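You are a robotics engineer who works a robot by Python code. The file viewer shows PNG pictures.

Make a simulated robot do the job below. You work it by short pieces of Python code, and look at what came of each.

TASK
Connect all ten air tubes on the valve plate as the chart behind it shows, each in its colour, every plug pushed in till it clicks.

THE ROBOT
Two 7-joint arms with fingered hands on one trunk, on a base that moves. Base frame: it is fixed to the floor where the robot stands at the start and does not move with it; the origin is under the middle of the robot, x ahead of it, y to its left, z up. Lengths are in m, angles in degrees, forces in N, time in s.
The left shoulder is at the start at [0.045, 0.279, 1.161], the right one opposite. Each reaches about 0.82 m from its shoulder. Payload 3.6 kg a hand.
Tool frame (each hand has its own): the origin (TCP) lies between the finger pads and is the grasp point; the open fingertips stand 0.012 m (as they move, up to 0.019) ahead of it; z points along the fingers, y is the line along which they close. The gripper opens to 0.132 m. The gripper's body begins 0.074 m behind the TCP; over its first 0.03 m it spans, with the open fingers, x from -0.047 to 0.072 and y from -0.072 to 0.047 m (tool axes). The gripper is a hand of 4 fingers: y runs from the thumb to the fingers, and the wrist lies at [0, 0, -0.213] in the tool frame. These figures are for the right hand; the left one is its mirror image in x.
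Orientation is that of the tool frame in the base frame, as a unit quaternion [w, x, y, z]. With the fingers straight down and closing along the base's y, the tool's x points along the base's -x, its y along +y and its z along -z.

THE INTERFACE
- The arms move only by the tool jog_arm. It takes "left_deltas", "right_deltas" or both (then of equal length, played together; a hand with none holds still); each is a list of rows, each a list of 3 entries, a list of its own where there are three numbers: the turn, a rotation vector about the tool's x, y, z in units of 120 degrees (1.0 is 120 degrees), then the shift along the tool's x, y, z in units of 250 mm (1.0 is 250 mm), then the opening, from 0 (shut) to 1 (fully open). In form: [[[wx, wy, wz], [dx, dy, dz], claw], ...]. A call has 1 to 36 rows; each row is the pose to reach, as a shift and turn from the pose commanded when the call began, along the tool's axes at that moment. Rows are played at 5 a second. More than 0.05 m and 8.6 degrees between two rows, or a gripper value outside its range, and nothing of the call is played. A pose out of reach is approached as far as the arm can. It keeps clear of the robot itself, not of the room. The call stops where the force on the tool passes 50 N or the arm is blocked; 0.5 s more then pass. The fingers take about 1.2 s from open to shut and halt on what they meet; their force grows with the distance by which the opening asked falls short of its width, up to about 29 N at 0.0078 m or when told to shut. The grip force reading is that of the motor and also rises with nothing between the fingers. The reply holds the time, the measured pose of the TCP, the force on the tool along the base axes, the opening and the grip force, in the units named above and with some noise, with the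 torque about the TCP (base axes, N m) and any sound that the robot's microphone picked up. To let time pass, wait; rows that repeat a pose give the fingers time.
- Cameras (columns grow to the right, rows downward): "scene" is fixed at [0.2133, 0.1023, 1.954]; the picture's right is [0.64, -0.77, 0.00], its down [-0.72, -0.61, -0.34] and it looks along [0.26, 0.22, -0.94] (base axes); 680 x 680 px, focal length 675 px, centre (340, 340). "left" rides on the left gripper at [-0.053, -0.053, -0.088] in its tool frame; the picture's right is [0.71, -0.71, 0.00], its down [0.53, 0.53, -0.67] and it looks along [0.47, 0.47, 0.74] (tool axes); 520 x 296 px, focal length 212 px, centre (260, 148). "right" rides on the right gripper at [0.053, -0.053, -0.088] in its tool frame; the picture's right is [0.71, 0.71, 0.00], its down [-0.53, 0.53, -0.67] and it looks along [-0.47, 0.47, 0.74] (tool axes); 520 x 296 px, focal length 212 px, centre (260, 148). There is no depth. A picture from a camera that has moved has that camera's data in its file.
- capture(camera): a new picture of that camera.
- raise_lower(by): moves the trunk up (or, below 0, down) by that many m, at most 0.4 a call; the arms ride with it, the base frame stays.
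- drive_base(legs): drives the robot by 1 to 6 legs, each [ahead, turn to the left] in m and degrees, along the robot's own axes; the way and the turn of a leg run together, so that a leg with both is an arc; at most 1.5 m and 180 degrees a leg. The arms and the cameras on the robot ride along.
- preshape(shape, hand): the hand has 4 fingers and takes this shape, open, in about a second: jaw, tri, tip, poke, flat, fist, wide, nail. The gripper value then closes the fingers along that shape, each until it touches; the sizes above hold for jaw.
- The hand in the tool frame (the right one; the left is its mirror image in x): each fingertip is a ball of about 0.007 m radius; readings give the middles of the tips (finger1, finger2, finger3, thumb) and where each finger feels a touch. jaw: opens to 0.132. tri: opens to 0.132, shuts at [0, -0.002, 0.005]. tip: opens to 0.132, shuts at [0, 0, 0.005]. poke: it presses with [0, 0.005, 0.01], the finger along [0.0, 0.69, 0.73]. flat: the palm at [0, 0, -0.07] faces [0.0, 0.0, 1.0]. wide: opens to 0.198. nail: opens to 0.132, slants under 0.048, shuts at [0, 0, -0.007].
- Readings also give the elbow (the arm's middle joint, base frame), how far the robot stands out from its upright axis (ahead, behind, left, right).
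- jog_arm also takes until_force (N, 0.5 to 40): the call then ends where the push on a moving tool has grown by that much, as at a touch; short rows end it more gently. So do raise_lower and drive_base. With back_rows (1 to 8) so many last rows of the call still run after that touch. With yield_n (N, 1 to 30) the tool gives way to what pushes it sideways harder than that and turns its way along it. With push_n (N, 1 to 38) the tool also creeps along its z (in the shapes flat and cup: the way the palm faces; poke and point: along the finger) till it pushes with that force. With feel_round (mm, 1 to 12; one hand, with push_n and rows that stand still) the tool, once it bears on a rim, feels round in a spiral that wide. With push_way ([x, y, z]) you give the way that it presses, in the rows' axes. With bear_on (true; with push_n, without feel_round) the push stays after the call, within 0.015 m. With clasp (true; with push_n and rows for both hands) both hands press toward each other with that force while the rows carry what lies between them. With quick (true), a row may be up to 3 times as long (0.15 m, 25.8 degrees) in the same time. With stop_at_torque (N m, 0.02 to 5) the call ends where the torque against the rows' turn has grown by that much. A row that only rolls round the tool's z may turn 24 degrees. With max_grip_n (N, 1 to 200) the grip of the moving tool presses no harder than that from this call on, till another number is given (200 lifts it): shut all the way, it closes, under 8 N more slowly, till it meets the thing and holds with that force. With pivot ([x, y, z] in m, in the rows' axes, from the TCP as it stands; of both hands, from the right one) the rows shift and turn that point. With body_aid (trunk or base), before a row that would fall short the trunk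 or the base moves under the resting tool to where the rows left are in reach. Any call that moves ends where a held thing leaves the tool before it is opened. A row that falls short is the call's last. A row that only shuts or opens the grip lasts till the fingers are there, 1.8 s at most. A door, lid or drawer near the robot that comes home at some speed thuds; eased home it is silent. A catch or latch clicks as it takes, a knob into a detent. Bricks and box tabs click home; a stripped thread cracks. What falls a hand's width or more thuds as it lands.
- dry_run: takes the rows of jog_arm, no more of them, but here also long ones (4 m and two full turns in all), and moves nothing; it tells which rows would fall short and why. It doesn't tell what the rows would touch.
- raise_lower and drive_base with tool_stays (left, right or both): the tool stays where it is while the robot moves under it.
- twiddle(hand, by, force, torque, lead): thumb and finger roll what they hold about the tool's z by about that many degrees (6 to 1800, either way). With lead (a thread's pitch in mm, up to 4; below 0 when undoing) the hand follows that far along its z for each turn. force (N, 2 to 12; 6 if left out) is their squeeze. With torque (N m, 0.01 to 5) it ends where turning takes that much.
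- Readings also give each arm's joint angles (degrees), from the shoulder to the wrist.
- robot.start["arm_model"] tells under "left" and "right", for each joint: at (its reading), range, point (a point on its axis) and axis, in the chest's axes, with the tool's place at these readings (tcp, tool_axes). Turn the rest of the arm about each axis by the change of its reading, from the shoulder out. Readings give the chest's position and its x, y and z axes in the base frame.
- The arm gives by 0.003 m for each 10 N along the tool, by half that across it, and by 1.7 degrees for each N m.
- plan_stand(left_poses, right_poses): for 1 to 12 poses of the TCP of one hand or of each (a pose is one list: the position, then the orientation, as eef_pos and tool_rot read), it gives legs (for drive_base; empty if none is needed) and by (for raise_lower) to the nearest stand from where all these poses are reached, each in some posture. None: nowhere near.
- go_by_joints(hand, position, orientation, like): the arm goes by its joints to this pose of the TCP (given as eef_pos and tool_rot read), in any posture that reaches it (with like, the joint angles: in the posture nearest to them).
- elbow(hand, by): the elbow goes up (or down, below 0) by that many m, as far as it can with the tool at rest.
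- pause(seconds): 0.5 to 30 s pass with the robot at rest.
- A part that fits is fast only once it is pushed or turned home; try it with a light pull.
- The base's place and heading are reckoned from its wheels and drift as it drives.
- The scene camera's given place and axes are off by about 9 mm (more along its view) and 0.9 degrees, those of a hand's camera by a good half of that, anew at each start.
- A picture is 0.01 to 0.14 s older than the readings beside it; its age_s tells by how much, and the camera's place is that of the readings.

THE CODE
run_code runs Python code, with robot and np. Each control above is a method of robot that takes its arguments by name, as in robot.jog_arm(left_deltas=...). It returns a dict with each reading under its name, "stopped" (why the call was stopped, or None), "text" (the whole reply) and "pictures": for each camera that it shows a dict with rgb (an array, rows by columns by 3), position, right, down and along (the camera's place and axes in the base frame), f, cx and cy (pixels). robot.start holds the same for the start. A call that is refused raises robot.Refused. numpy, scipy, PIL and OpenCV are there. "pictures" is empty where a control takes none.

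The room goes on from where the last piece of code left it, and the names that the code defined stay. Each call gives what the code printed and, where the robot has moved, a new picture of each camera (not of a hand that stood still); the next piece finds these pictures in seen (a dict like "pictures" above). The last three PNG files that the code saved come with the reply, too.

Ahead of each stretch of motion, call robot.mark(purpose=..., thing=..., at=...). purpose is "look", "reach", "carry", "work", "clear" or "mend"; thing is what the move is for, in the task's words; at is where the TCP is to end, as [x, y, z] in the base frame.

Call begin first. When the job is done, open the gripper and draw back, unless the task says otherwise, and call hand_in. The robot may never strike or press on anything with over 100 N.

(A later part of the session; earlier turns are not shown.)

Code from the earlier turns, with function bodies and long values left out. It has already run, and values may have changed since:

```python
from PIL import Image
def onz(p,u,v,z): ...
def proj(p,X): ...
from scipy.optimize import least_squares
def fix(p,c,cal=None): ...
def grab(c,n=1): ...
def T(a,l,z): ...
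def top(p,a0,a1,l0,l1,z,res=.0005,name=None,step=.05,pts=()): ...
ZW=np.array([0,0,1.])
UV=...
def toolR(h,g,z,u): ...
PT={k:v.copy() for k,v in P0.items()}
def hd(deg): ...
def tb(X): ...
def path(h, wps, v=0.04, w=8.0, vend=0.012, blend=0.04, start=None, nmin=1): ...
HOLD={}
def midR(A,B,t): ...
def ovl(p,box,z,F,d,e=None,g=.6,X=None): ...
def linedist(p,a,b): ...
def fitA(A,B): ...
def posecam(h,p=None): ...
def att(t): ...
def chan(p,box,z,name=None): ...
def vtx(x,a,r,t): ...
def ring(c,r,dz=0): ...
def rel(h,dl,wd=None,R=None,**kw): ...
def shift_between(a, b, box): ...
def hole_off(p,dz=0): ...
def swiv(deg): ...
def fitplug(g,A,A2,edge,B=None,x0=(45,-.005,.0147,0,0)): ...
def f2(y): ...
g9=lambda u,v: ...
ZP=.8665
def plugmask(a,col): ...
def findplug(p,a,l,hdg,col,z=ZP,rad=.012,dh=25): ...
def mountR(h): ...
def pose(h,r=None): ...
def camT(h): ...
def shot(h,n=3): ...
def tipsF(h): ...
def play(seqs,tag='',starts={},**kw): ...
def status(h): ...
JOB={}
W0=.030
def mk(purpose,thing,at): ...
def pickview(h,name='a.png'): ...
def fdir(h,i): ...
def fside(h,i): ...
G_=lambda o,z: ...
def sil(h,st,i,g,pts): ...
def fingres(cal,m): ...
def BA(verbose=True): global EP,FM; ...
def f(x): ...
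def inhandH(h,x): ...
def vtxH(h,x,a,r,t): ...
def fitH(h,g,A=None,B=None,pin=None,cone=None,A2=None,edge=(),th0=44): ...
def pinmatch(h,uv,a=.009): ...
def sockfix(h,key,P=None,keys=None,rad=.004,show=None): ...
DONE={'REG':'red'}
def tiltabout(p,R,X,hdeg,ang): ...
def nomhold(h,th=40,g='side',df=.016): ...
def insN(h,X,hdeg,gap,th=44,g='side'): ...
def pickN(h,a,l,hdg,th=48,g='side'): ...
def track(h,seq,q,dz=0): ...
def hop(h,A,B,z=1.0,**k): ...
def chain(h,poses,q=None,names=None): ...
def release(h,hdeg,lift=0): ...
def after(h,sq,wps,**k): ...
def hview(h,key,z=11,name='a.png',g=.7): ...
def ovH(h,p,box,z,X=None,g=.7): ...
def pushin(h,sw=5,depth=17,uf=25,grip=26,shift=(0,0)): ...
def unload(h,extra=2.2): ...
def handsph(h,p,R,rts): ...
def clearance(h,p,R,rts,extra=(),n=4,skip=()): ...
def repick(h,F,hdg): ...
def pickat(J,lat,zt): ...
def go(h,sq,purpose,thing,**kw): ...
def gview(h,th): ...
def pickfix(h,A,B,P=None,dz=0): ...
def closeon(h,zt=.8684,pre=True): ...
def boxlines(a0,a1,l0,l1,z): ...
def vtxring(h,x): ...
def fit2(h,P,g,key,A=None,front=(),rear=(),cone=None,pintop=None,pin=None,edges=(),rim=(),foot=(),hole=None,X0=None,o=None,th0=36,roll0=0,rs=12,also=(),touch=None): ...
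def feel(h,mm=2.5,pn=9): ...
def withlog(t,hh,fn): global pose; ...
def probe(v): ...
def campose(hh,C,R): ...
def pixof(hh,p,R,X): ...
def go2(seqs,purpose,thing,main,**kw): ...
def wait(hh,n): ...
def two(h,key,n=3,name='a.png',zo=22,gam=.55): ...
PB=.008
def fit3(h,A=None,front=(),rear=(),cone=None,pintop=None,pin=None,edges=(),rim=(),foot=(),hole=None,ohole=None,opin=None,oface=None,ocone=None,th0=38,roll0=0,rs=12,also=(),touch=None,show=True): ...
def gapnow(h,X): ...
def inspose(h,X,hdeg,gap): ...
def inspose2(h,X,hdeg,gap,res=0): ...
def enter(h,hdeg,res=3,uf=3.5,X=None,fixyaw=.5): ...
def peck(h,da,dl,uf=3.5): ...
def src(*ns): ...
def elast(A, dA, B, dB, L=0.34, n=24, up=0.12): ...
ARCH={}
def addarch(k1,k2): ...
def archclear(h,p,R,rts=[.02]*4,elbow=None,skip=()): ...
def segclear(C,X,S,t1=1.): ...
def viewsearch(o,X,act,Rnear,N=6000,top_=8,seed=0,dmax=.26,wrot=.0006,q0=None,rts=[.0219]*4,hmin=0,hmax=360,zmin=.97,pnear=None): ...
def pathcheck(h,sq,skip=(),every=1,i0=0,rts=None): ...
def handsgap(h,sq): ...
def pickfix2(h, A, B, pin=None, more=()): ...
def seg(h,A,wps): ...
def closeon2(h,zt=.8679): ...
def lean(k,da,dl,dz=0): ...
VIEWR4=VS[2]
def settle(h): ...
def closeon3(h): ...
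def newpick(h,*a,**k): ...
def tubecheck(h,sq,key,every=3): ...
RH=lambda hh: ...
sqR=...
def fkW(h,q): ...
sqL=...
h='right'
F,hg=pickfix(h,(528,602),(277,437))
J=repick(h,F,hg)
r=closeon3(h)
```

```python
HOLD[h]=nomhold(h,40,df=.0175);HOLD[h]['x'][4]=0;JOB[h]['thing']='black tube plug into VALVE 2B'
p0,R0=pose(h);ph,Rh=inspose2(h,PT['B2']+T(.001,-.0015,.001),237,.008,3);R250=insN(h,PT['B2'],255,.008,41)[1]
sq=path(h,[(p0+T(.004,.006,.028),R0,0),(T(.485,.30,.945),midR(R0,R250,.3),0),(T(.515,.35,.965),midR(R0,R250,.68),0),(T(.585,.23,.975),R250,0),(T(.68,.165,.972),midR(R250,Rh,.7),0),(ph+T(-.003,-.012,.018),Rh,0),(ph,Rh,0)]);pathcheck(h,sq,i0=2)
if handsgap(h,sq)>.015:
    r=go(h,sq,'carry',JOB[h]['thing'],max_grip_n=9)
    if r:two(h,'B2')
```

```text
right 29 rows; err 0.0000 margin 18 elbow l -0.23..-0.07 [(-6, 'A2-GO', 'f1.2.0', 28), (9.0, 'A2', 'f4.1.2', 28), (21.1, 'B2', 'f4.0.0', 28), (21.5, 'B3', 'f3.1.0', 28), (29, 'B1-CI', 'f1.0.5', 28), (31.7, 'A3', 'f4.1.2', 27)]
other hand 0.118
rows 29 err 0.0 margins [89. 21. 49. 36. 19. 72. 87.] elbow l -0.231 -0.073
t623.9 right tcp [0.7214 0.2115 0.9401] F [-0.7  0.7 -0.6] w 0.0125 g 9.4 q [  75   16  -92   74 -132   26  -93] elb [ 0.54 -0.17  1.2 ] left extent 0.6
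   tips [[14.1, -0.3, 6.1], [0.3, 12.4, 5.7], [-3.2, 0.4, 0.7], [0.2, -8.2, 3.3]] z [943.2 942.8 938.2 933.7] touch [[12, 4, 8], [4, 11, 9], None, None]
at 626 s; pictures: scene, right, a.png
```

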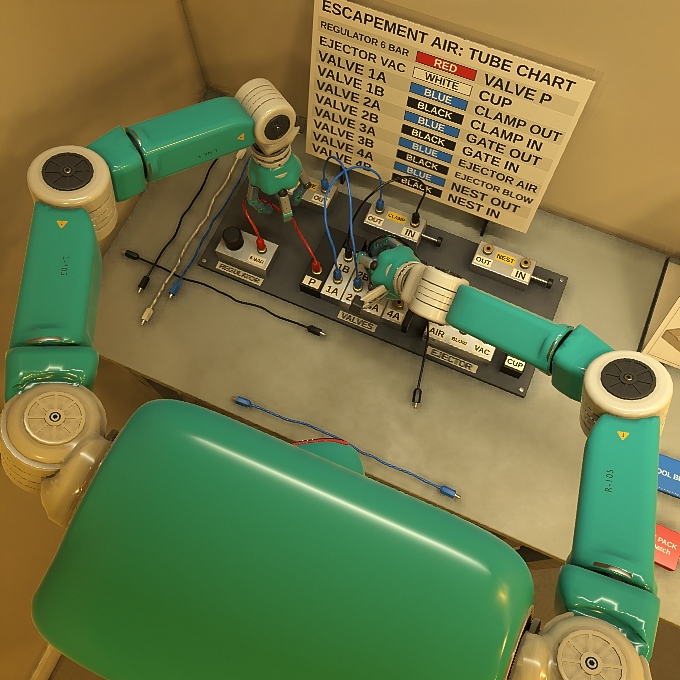

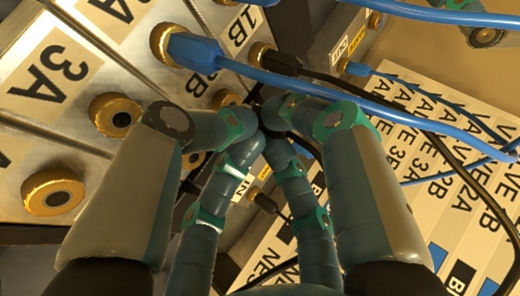

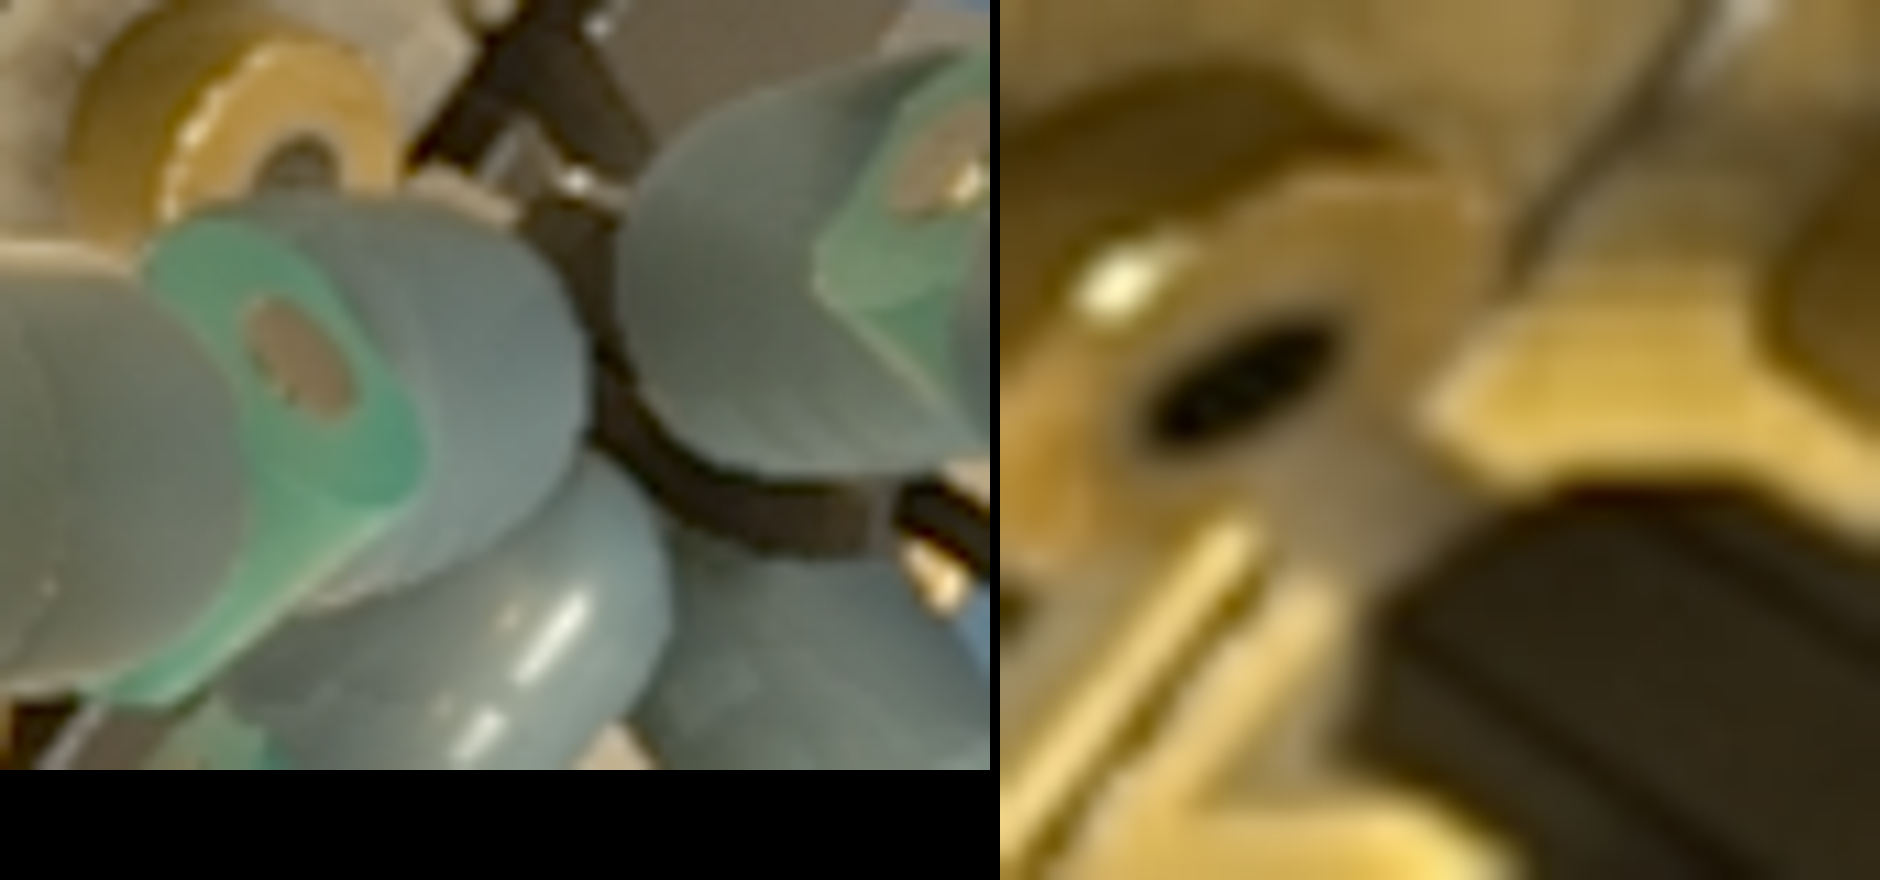

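```python
def fitboth(h,over,**kw):
    fit3(h,show=False,**kw);return fit3(h,over=over,**kw)
X=fitboth(h,[(345,745),(385,605),(550,485),(745,485)],A=(785,560),front=[(180,(530,200))],edges=[(60,(640,490)),(60,(700,527))],rim=[(400,150),(300,35),(225,85),(165,200)],foot=[(68,160),(120,45)],hole=(295,188),ohole=(245,385),opin=(355,497),also=('A3','A4'),th0=39)
```

```text
theta 40.4 u 0.9 z 22.5 w -0.7 (tips -0.8) roll -18.2 yaw -5.6 | pinch 18.5 behind the face, 6.0 over the axis socket [ 0.3 -0.5  1.4] rms 0.82 max 1.5
pin tip - hole (mm) [1.  2.8 5.7] tilt 6.1 top leans [ 0.1  -0.02]
theta 38.8 u 1.4 z 21.9 w -0.8 (tips -0.8) roll -2.5 yaw -4.8 | pinch 18.4 behind the face, 5.7 over the axis socket [ 0.2 -0.7  1.6] rms 1.29 max 2.9
pin tip - hole (mm) [0.6 2.1 5.5] tilt 6.3 top leans [0.11 0.01]
at 626 s; pictures: a.png
```

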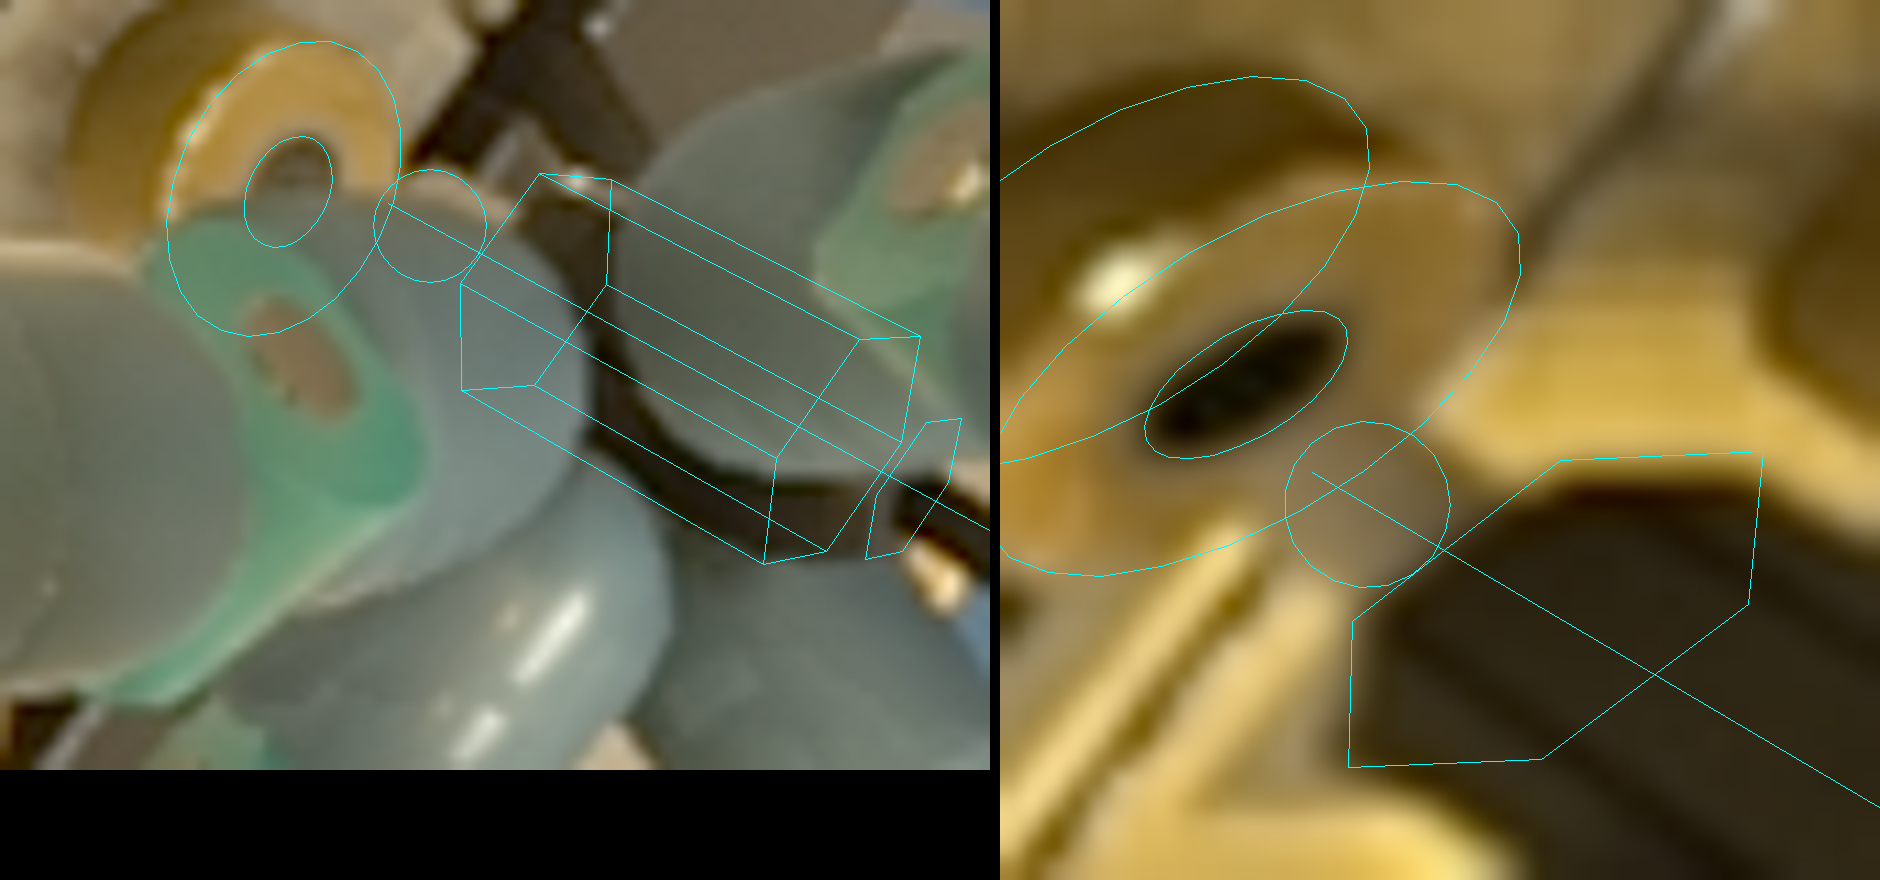

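```python
JOB[h]['X']=X+T(-.0002,-.0004,0);v=enter(h,237,res=5);two(h,'B2',n=2)
```

```text
>> stopped in row 7 (right hand): the force on the tool changed by as much as was asked; the commanded pose now lies on the row's line, as far along as the tool got
t628.2 right tcp [0.7214 0.2096 0.9317] F [0.  1.1 0.5] w 0.0125 g 9.2 q [  77   15  -95   72 -128   22  -98] elb [ 0.54 -0.17  1.21] left extent 0.6
   tips [[14.1, -0.3, 6.1], [0.3, 12.4, 5.7], [-3.2, 0.4, 0.7], [0.2, -8.2, 3.3]] z [934.1 934.5 929.9 925.1] touch [[12, 4, 9], [4, 12, 9], None, None]
pin tip - hole (mm) [ 0.6  0.2 -3.2] tilt 5.7 top leans [0.08 0.05]
at 630 s; pictures: scene, right, a.png
```

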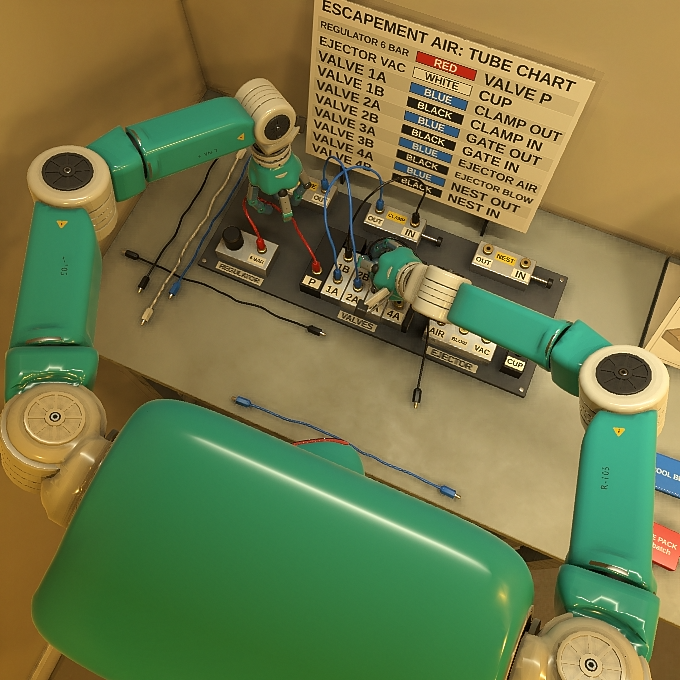

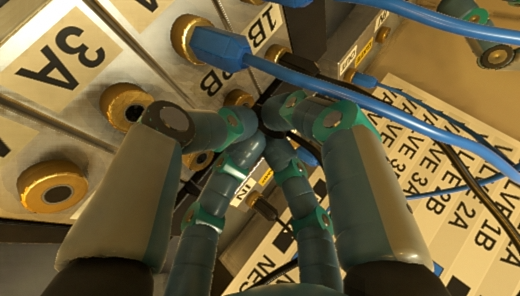

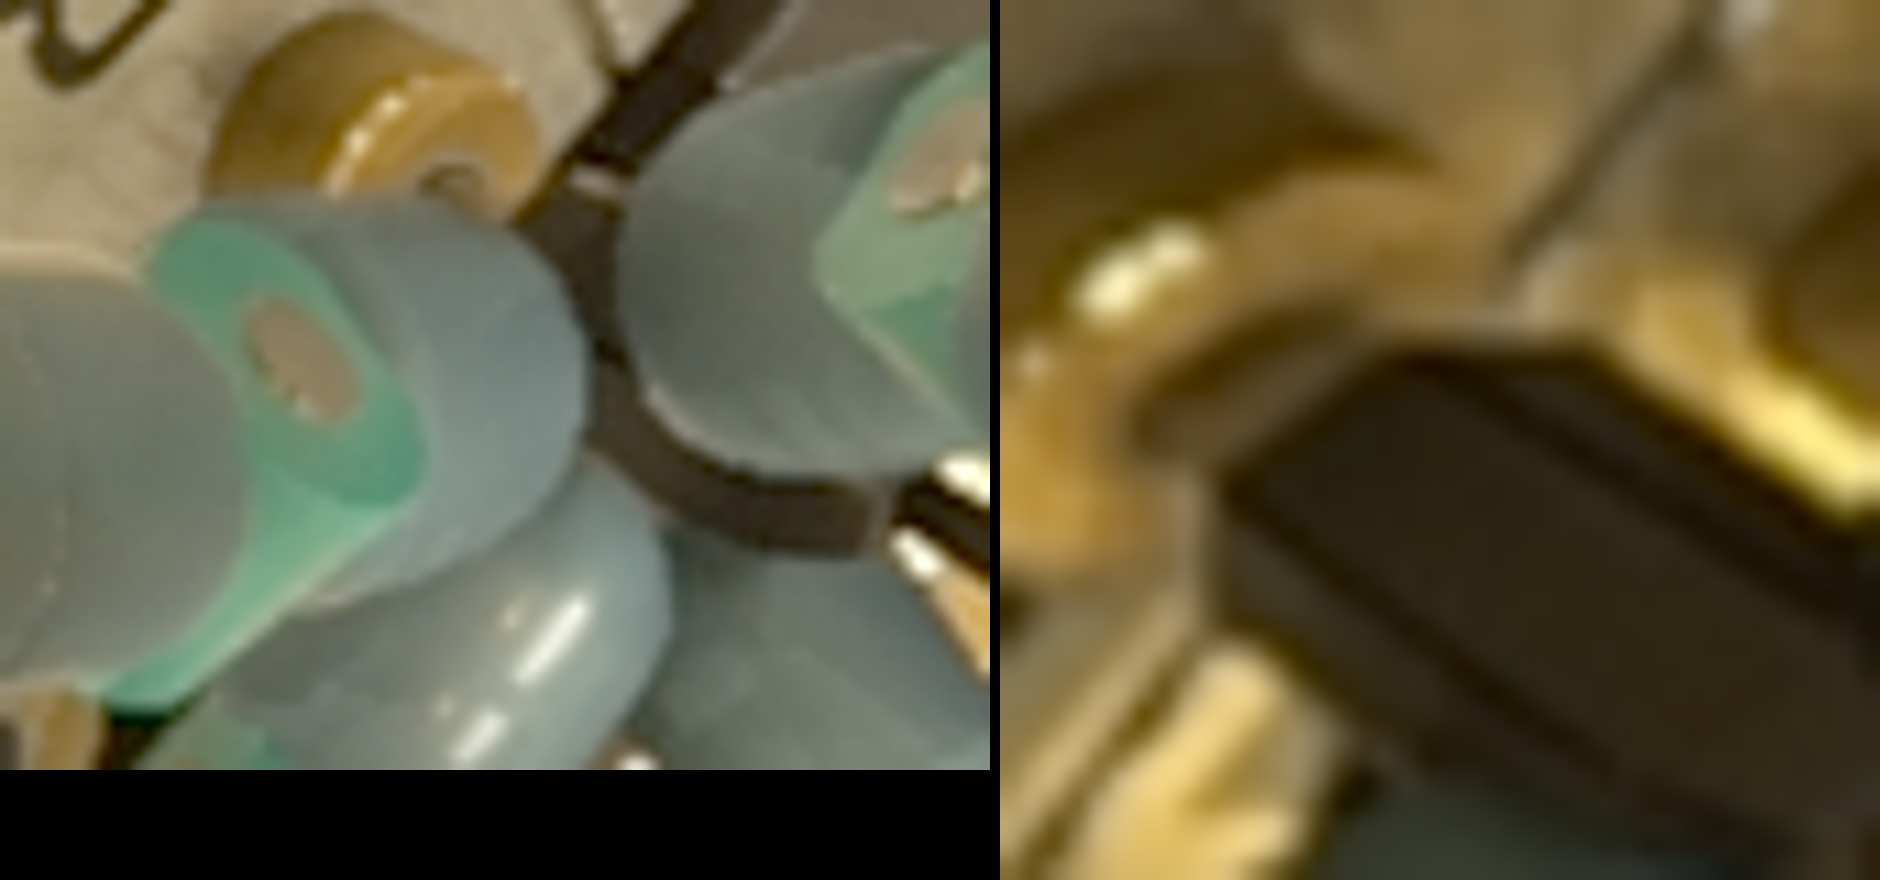

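```python
r=pushin(h,sw=4,depth=17)
if r.get('heard')=='snap':
    DONE['B2']='black';r=unload(h);sc=fix(grab('scene',6),'scene');top(sc,.42,.92,-.15,.45,.875,res=.0005,name='a.png')
    c_=tb(onz(sc,417,396,ZP));print(c_);F1,h1,v1=findplug(sc,c_[0],c_[1],195,'black');Image.fromarray(v1).save('b.png')
```

```text
>> heard snap
t633.4 right tcp [0.722  0.21   0.9242] F [ 1.2  0.8 17.9] w 0.0074 g 26.0 q [  79   13  -98   69 -120   22 -102] elb [ 0.55 -0.15  1.22] left extent 0.599
   tips [[14.1, -0.3, 6.1], [0.3, 12.4, 5.7], [16.6, -0.4, -12.9], [-0.3, 1.4, -2.0]] z [926.1 926.6 940.9 926.2] touch [[13, 3, 8], [4, 11, 10], None, None]
pin tip - hole (mm) [  0.6  -0.4 -11.3] tilt 7.9 top leans [0.1  0.09]
t634.8 right tcp [0.7204 0.2079 0.9267] F [ 2.7  1.3 -1.4] w 0.0022 g 26.3 q [  80   14  -98   70 -120   23 -102] elb [ 0.54 -0.15  1.22] left extent 0.6
   tips [[13.0, -0.5, 6.3], [-0.1, 10.8, 6.0], [16.8, 0.2, -11.7], [0.3, 2.5, -0.6]] z [927.7 927.7 943.  928.5] touch [[14, 3, 8], [3, 9, 10], None, None]
[0.5519 0.0599 0.8665]
plug face [0.5414 0.0572 0.8665] heading 194.0 fit 0.67
at 635 s; pictures: scene, right, a.png, b.png
```

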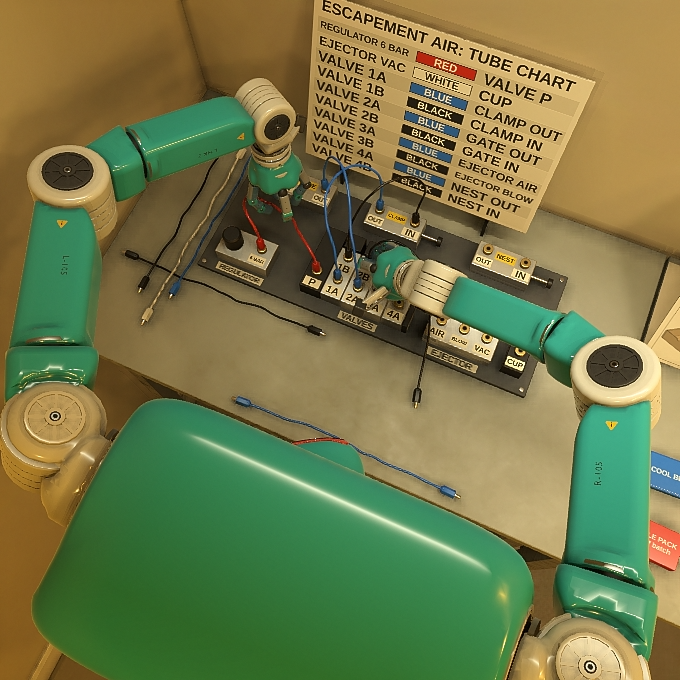

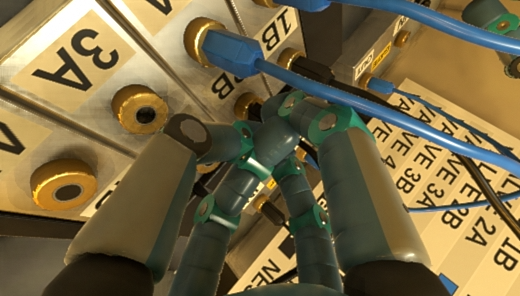

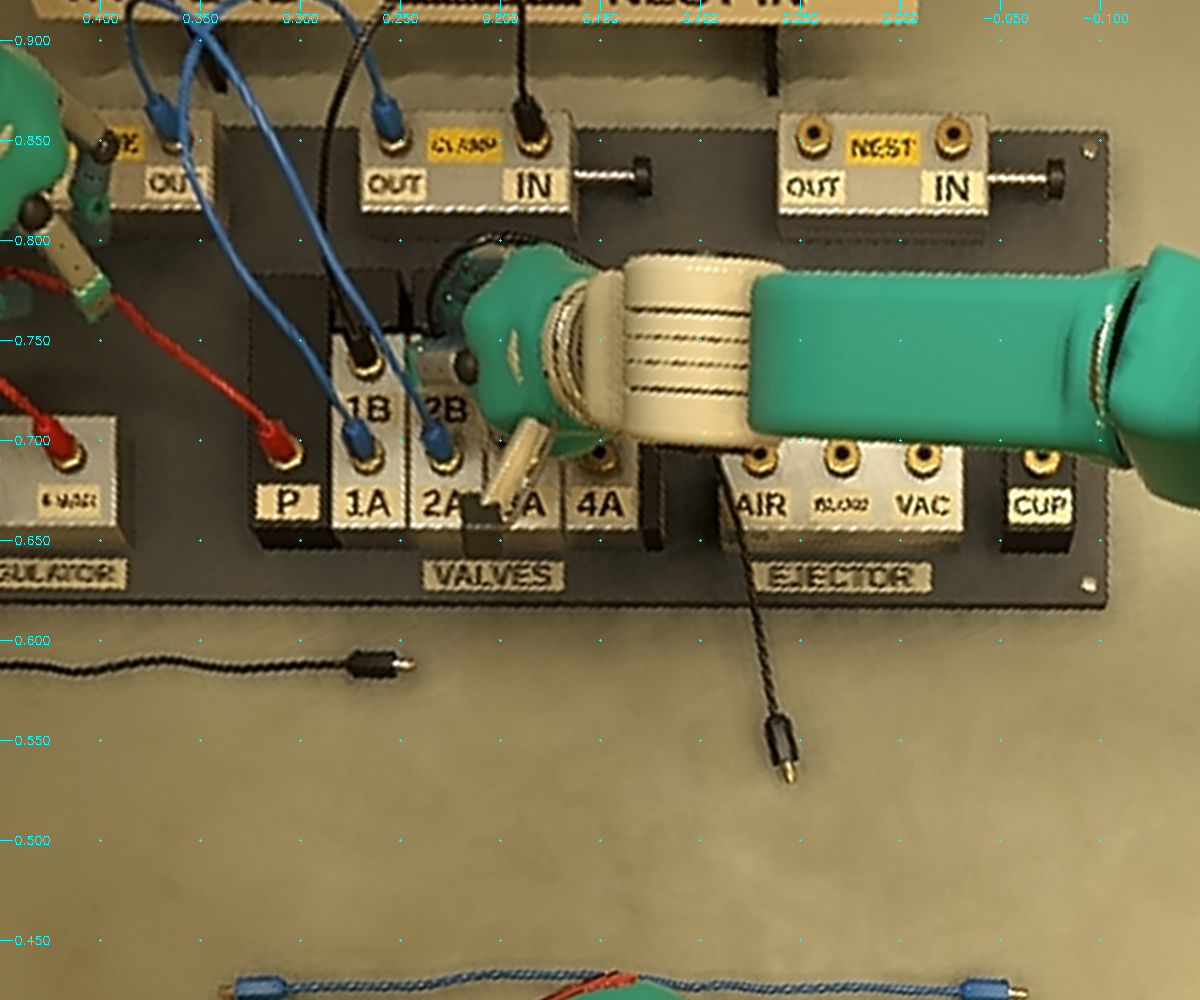

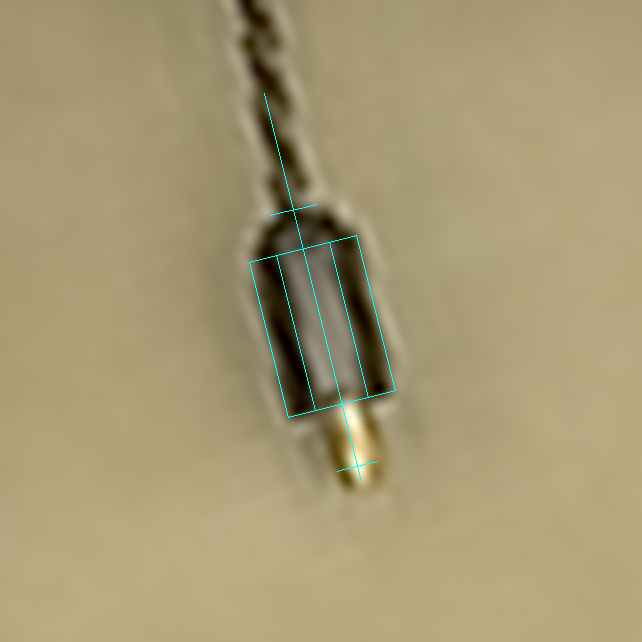

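```python
h='right';p0,R0=pose(h);sq=release(h,237);PK=(T(.79,-.035,.975),VIEWR4[1])
sq=after(h,[(sq[0][0]-[0,0,.001],R0,.012)]+sq,[(T(.685,.135,1.035),midR(R0,PK[1],.08),W0),(T(.715,.04,1.06),midR(R0,PK[1],.5),W0),(T(.775,-.025,1.02),midR(R0,PK[1],.92),W0),(PK[0],PK[1],W0)])
pathcheck(h,sq,skip=('B2',),i0=2)
r=go(h,sq,'clear','black tube plug in VALVE 2B',max_grip_n=7)
sc=fix(grab('scene',8),'scene');top(sc,.42,.92,-.15,.45,.875,res=.0005,name='a.png')
F1,h1,v1=findplug(sc,.555,.06,194,'black',rad=.02);Image.fromarray(v1).save('b.png')
```

```text
right 30 rows; err 0.0000 margin 29 elbow l -0.29..-0.15 [(-7, 'A2-GO', 'f1.1.8', 2), (8.2, 'B3', 'f3.0.0', 2), (8.4, 'A3', 'f4.1.0', 2), (10.0, 'A2', 'f4.0.8', 2), (31, 'A1-CO', 'f1.1.0', 2), (31, 'B1-CI', 'f1.0.5', 2)]
rows 30 err 0.0 margins [80. 37. 49. 35. 29. 63. 70.] elbow l -0.293 -0.152
t641.7 right tcp [ 0.79   -0.0349  0.9758] F [-0.1 -0.5 -0.5] w 0.03 g 0.1 q [  60   32  -55   77 -122   74   25] elb [ 0.52 -0.27  1.17] left extent 0.6
   tips [[21.7, -0.7, 4.8], [0.4, 21.9, 5.2], [-20.8, 0.0, 4.5], [0.0, -20.9, 4.6]] z [971.2 963.  971.9 979. ] touch []
plug face [0.564  0.0536 0.8665] heading 184.0 fit 0.61
at 642 s; pictures: scene, right, a.png, b.png
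```

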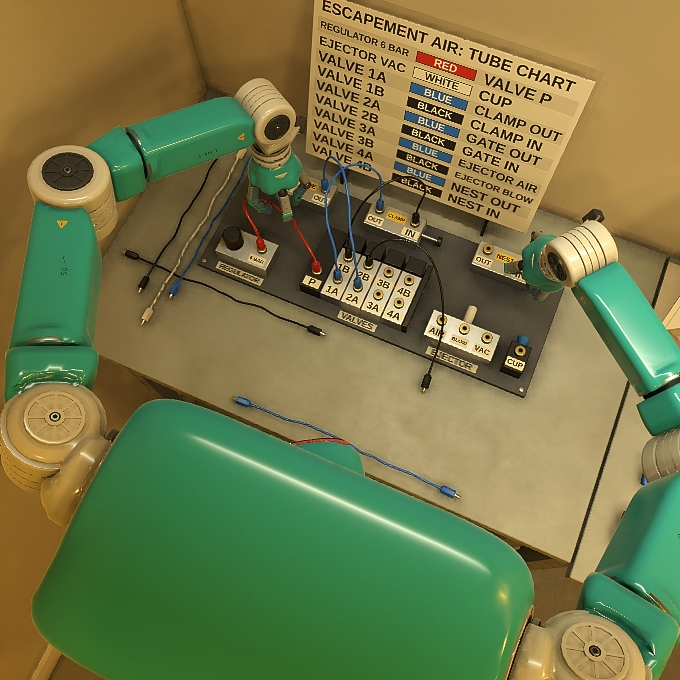

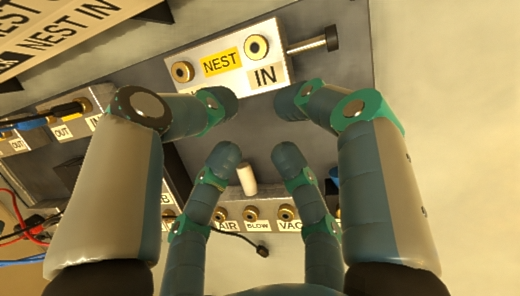

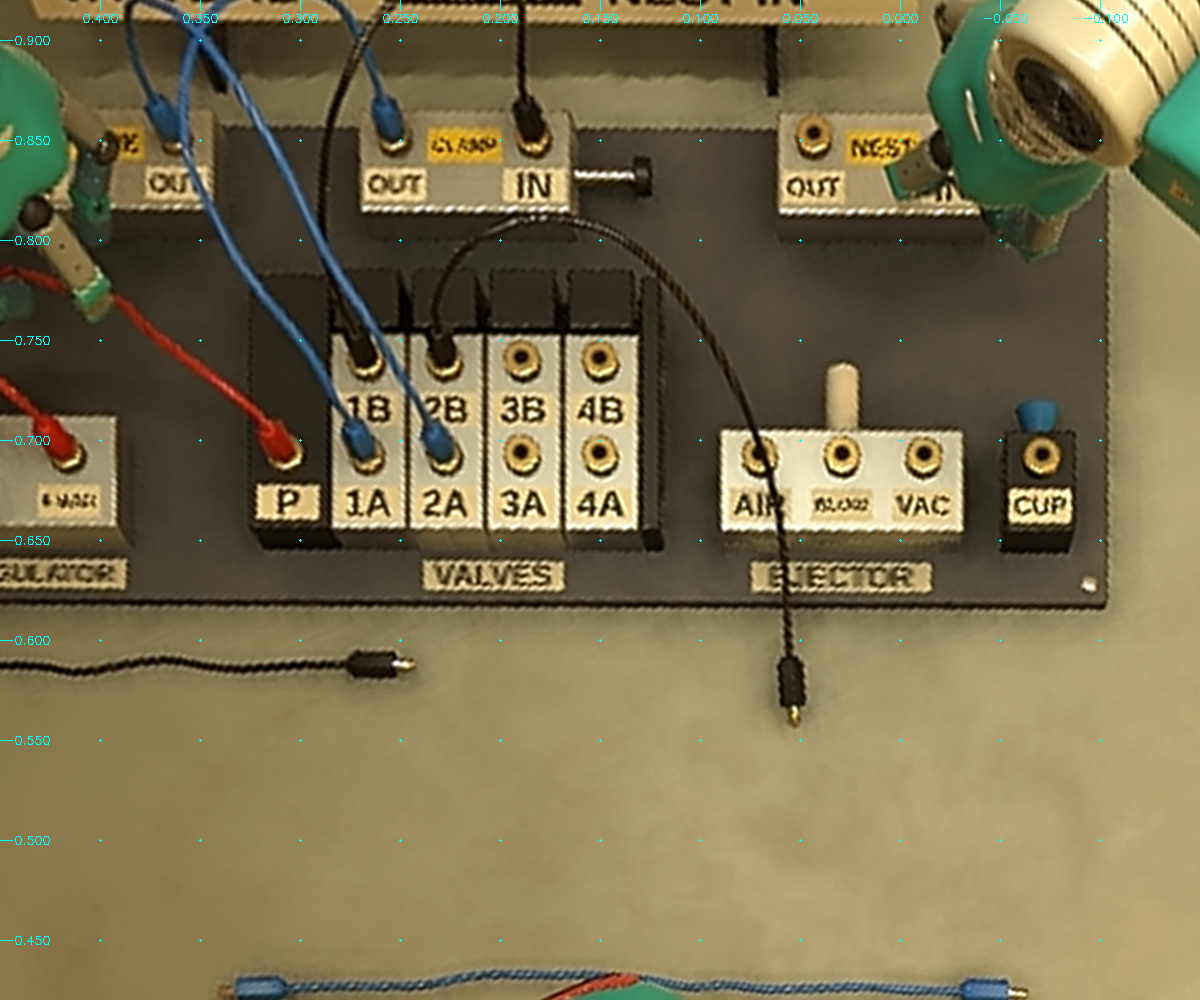

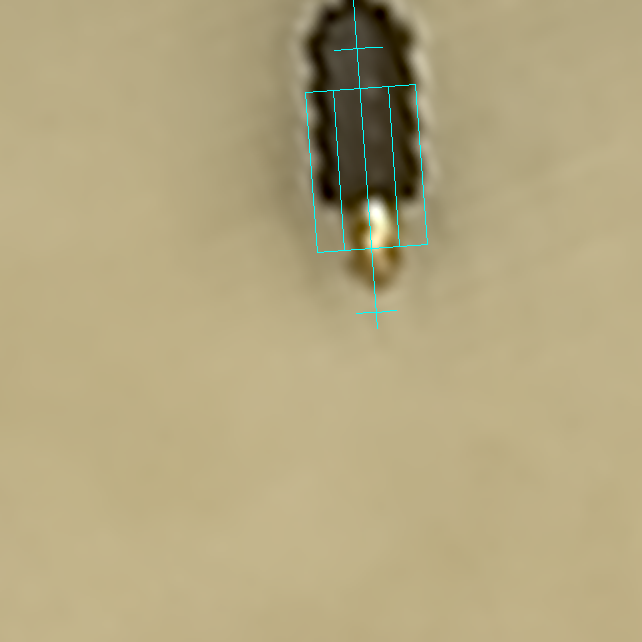

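```python
F1,h1,v1=findplug(sc,.58,.055,184,'black',rad=.008)
Pr=fix(shot('right',8),'right');ur=proj(Pr,F1-hd(h1)*.01).astype(int);us=proj(sc,F1-hd(h1)*.01).astype(int)
br=(int(ur[0])-35,int(ur[1])-35,int(ur[0])+25,int(ur[1])+20);bs=(int(us[0])-25,int(us[1])-35,int(us[0])+25,int(us[1])+20)
a=ovl(Pr,br,15,F1,hd(h1),g=.8);b=ovl(sc,bs,15,F1,hd(h1),g=.8);Image.fromarray(np.hstack([a,b])).save('a.png');print(br,bs)
```

```text
plug face [0.57   0.0536 0.8665] heading 185.0 fit 0.88
(227, 213, 287, 268) (401, 347, 451, 402)
at 642 s; pictures: a.png
```

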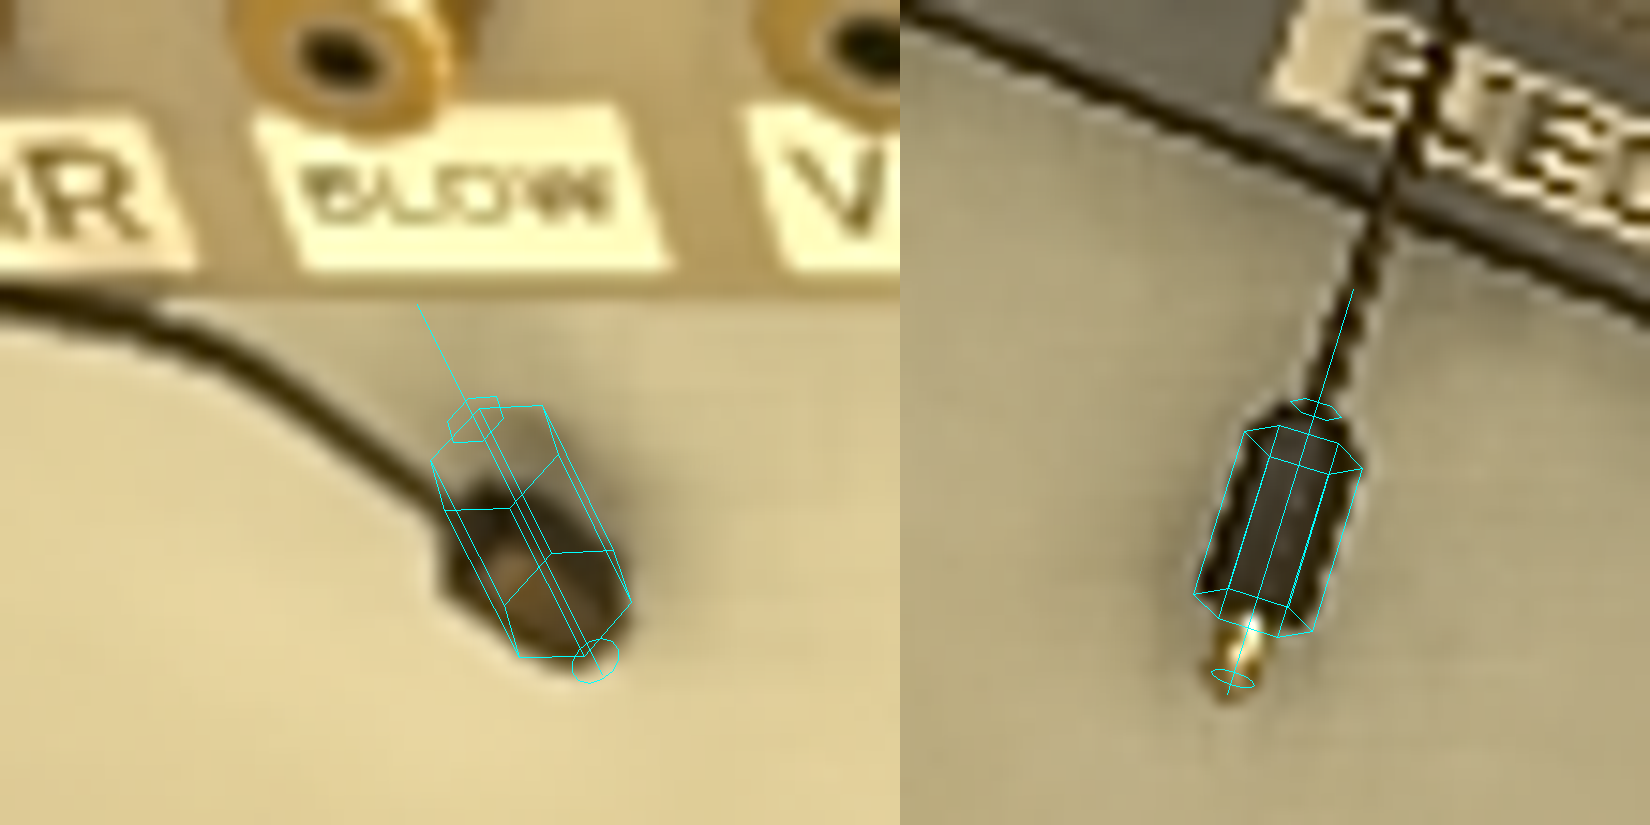

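```python
gr=G_(br[:2],15);gs=G_(bs[:2],15)
def mm_(x):return T(x[0],x[1],x[2]),hd(x[3])*np.cos(np.radians(x[4]))-ZW*np.sin(np.radians(x[4]))
def f(x):
    F,d=mm_(x);o=x[5:7];low=min(F[2]-.006*np.cos(np.radians(x[4])),(F+d*PB)[2]-.003)
    e=list(proj(sc,F-d*.0237)-gs(418,405))+list(proj(sc,F+d*PB)-gs(335,672))+list(proj(sc,F)-gs(353,614))+list((proj(Pr,F-d*.0237)+o-gr(470,530))/.7)+list((proj(Pr,F)+o-gr(570,610))/1.)
    e+=[linedist(gr(*q)-o,proj(Pr,F-d*.0237),proj(Pr,F-d*.05))/s_ for q,s_ in[((420,490),.4),((350,440),.6)]]
    return np.r_[e,(low-.8605)/.0003,o/1.]
o=least_squares(f,[.57,.054,.868,185,20,0,0],x_scale=[.001,.001,.001,1,1,1,1]);print(o.x.round(4),o.fun.round(1));Ft,dt=mm_(o.x);hgt_,tilt=o.x[3:5]
a=ovl(Pr,br,15,Ft,dt,g=.8);b=ovl(sc,bs,15,Ft,dt,g=.8);Image.fromarray(np.hstack([a,b])).save('a.png')
def pick3(h,F,d,th,lat=.0103,df=.016,up=0,g='side',over=.003):
    # hand for a plug in any lie: th is the angle between the fingers and the plug's "down"
    e=np.cross(d,ZW);e/=np.linalg.norm(e);n=np.cross(e,d);t=np.radians(th);z=np.sin(t)*d-np.cos(t)*n;u=np.cos(t)*d+np.sin(t)*n;R=toolR(h,g,z,u)
    return F-d*df+n*(over+up)-R@(-lat*UV[h,g]+[0,0,.0045]),R
for th in(56,52,48,44):
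    p,R=pick3('left',Ft,dt,th);print(th,tb(p).round(4),clearance('left',p,R,[.0219]*4,n=3),clearance('left',p,R,[.014,.014,.005,.008],n=2),[(n_,round(x[2],4)) for n_,x,r_ in handsph('left',p,R,[.0219]*4) if n_ in('f1.0.0','f3.0.0')])
```

```text
[  0.5703   0.0535   0.8667 183.7534  23.2817   0.2914   0.23  ] [ 0.3  0.3 -0.2  0.4  0.1 -0.3 -0.1 -0.1  0.1 -0.3 -0.2  0.1  0.   0.3  0.2]
56 [0.5776 0.054  0.8851] [('table', 5.5, 'f1.0.0'), ('ejector', 9.1, 'f1.2.2'), ('plate', 9.2, 'f1.1.2')] [('table', 8.5, 'f1.0.0'), ('ejector', 11.5, 'f1.2.2')] [('f1.0.0', np.float64(0.873)), ('f3.0.0', np.float64(0.8897))]
52 [0.577  0.0539 0.8846] [('table', 5.8, 'f1.0.0'), ('plate', 10.9, 'f1.1.2'), ('ejector', 12.5, 'f1.2.2')] [('table', 8.4, 'f1.0.0'), ('ejector', 14.7, 'f1.2.2')] [('f1.0.0', np.float64(0.8733)), ('f3.0.0', np.float64(0.8881))]
48 [0.5764 0.0539 0.8841] [('table', 6.1, 'f1.0.0'), ('plate', 12.2, 'f1.1.0'), ('ejector', 14.5, 'f1.2.0')] [('table', 8.4, 'f1.0.0'), ('plate', 16.5, 'f1.1.2')] [('f1.0.0', np.float64(0.8736)), ('f3.0.0', np.float64(0.8865))]
44 [0.5758 0.0539 0.8836] [('table', 6.4, 'f1.0.0'), ('plate', 13.3, 'f1.1.0'), ('ejector', 16.8, 'f1.2.0')] [('table', 8.4, 'f1.0.0'), ('plate', 18.2, 'f1.1.2')] [('f1.0.0', np.float64(0.8739)), ('f3.0.0', np.float64(0.8849))]
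at 642 s; pictures: a.png
```

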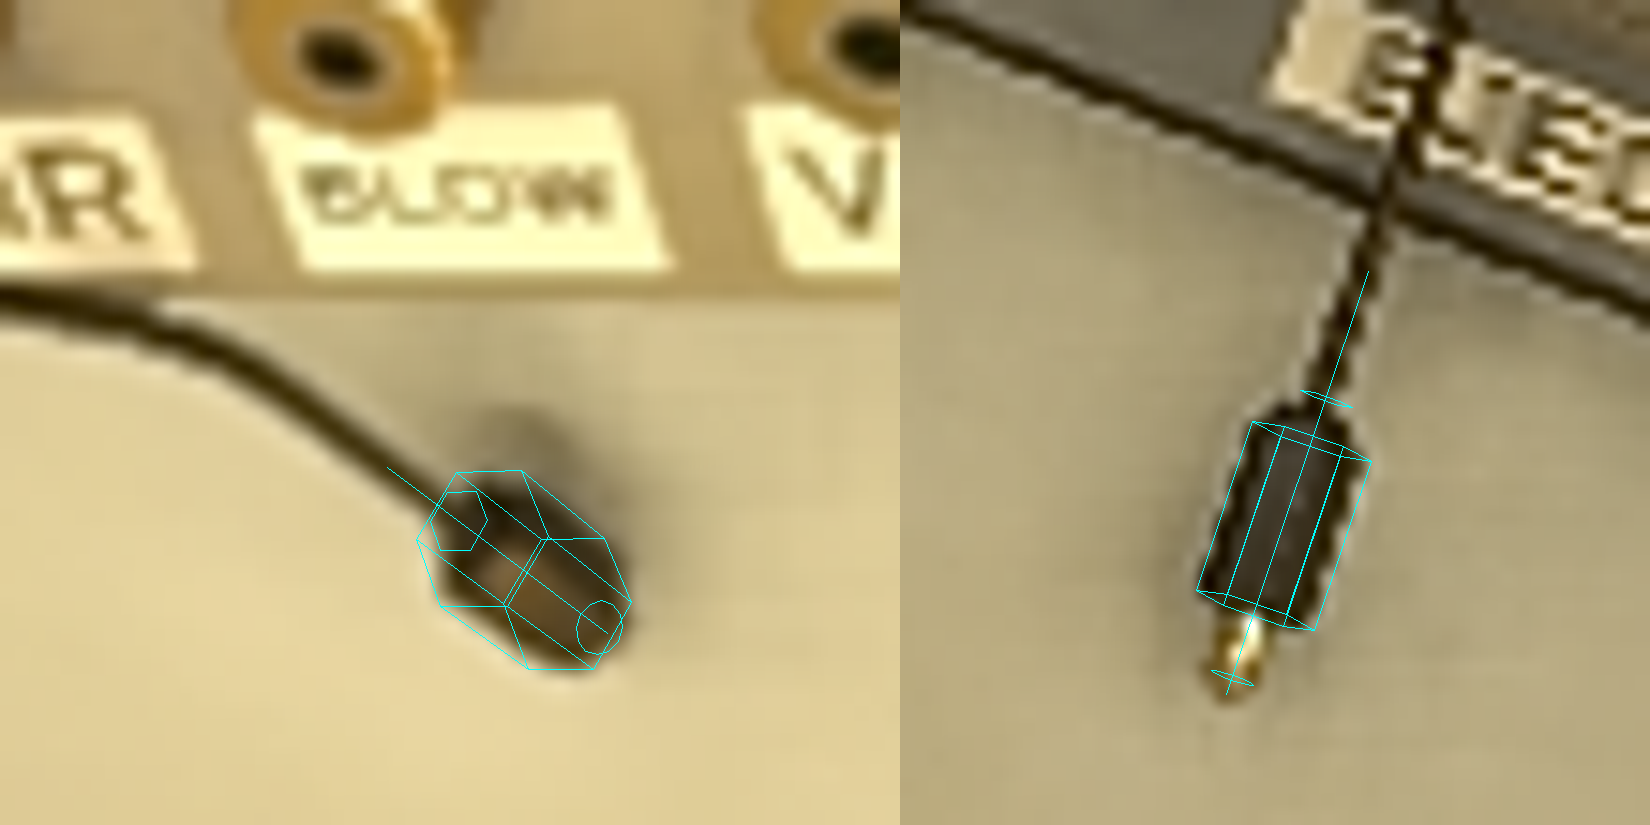

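```python
h='left';JOB[h]={};J=newpick(h,Ft,hgt_,50);J.update(thing='black tube plug for GATE IN',p=dt,tilt=tilt);ph,Rh=pick3(h,Ft,dt,50,up=.006,over=.002);p0,R0=pose(h)
ARCH['B2','free']=elast(PT['B2']+[0,0,.0237],ZW,Ft-dt*.0237,-dt)
sq=path(h,[(p0+T(.012,.012,.07),R0,W0),(T(.745,.385,1.115),midR(R0,Rh,.2),W0),(T(.66,.24,1.125),midR(R0,Rh,.6),W0),(T(.58,.09,1.0),Rh,W0),(ph+T(-.01,0,.04),Rh,W0),(ph,Rh,W0)]);pathcheck(h,sq)
if handsgap(h,sq)>.02:
    r=go(h,sq,'reach',J['thing'],max_grip_n=7);pickview(h)
```

```text
left 19 rows; err 0.0000 margin 20 elbow l 0.29..0.53 [(8, 'B2-free', 'f1.0.0', 18), (10.5, 'table', 'f1.0.0', 18), (16.0, 'plate', 'f1.1.0', 18), (16.2, 'ejector', 'f1.2.0', 18), (18, 'REG-P', 'f2.2.0', 0), (29.0, 'chart', 'cam', 2)]
other hand 0.054
rows 19 err 0.0 margins [81. 23. 63. 46. 79. 21. 98.] elbow l 0.288 0.534
t645.9 left tcp [0.5753 0.055  0.8892] F [-0.4 -0.8  0.1] w 0.0295 g 0.2 q [ 71   0 -80  48 -82  86 -73] elb [0.52 0.29 1.17] left extent 0.451
   tips [[-20.9, 0.2, 6.3], [-0.9, 21.7, 5.4], [20.6, -0.3, 4.9], [0.6, -20.9, 5.2]] z [876.8 877.2 891.5 891.4] touch []
at 646 s; pictures: scene, left, a.png
```

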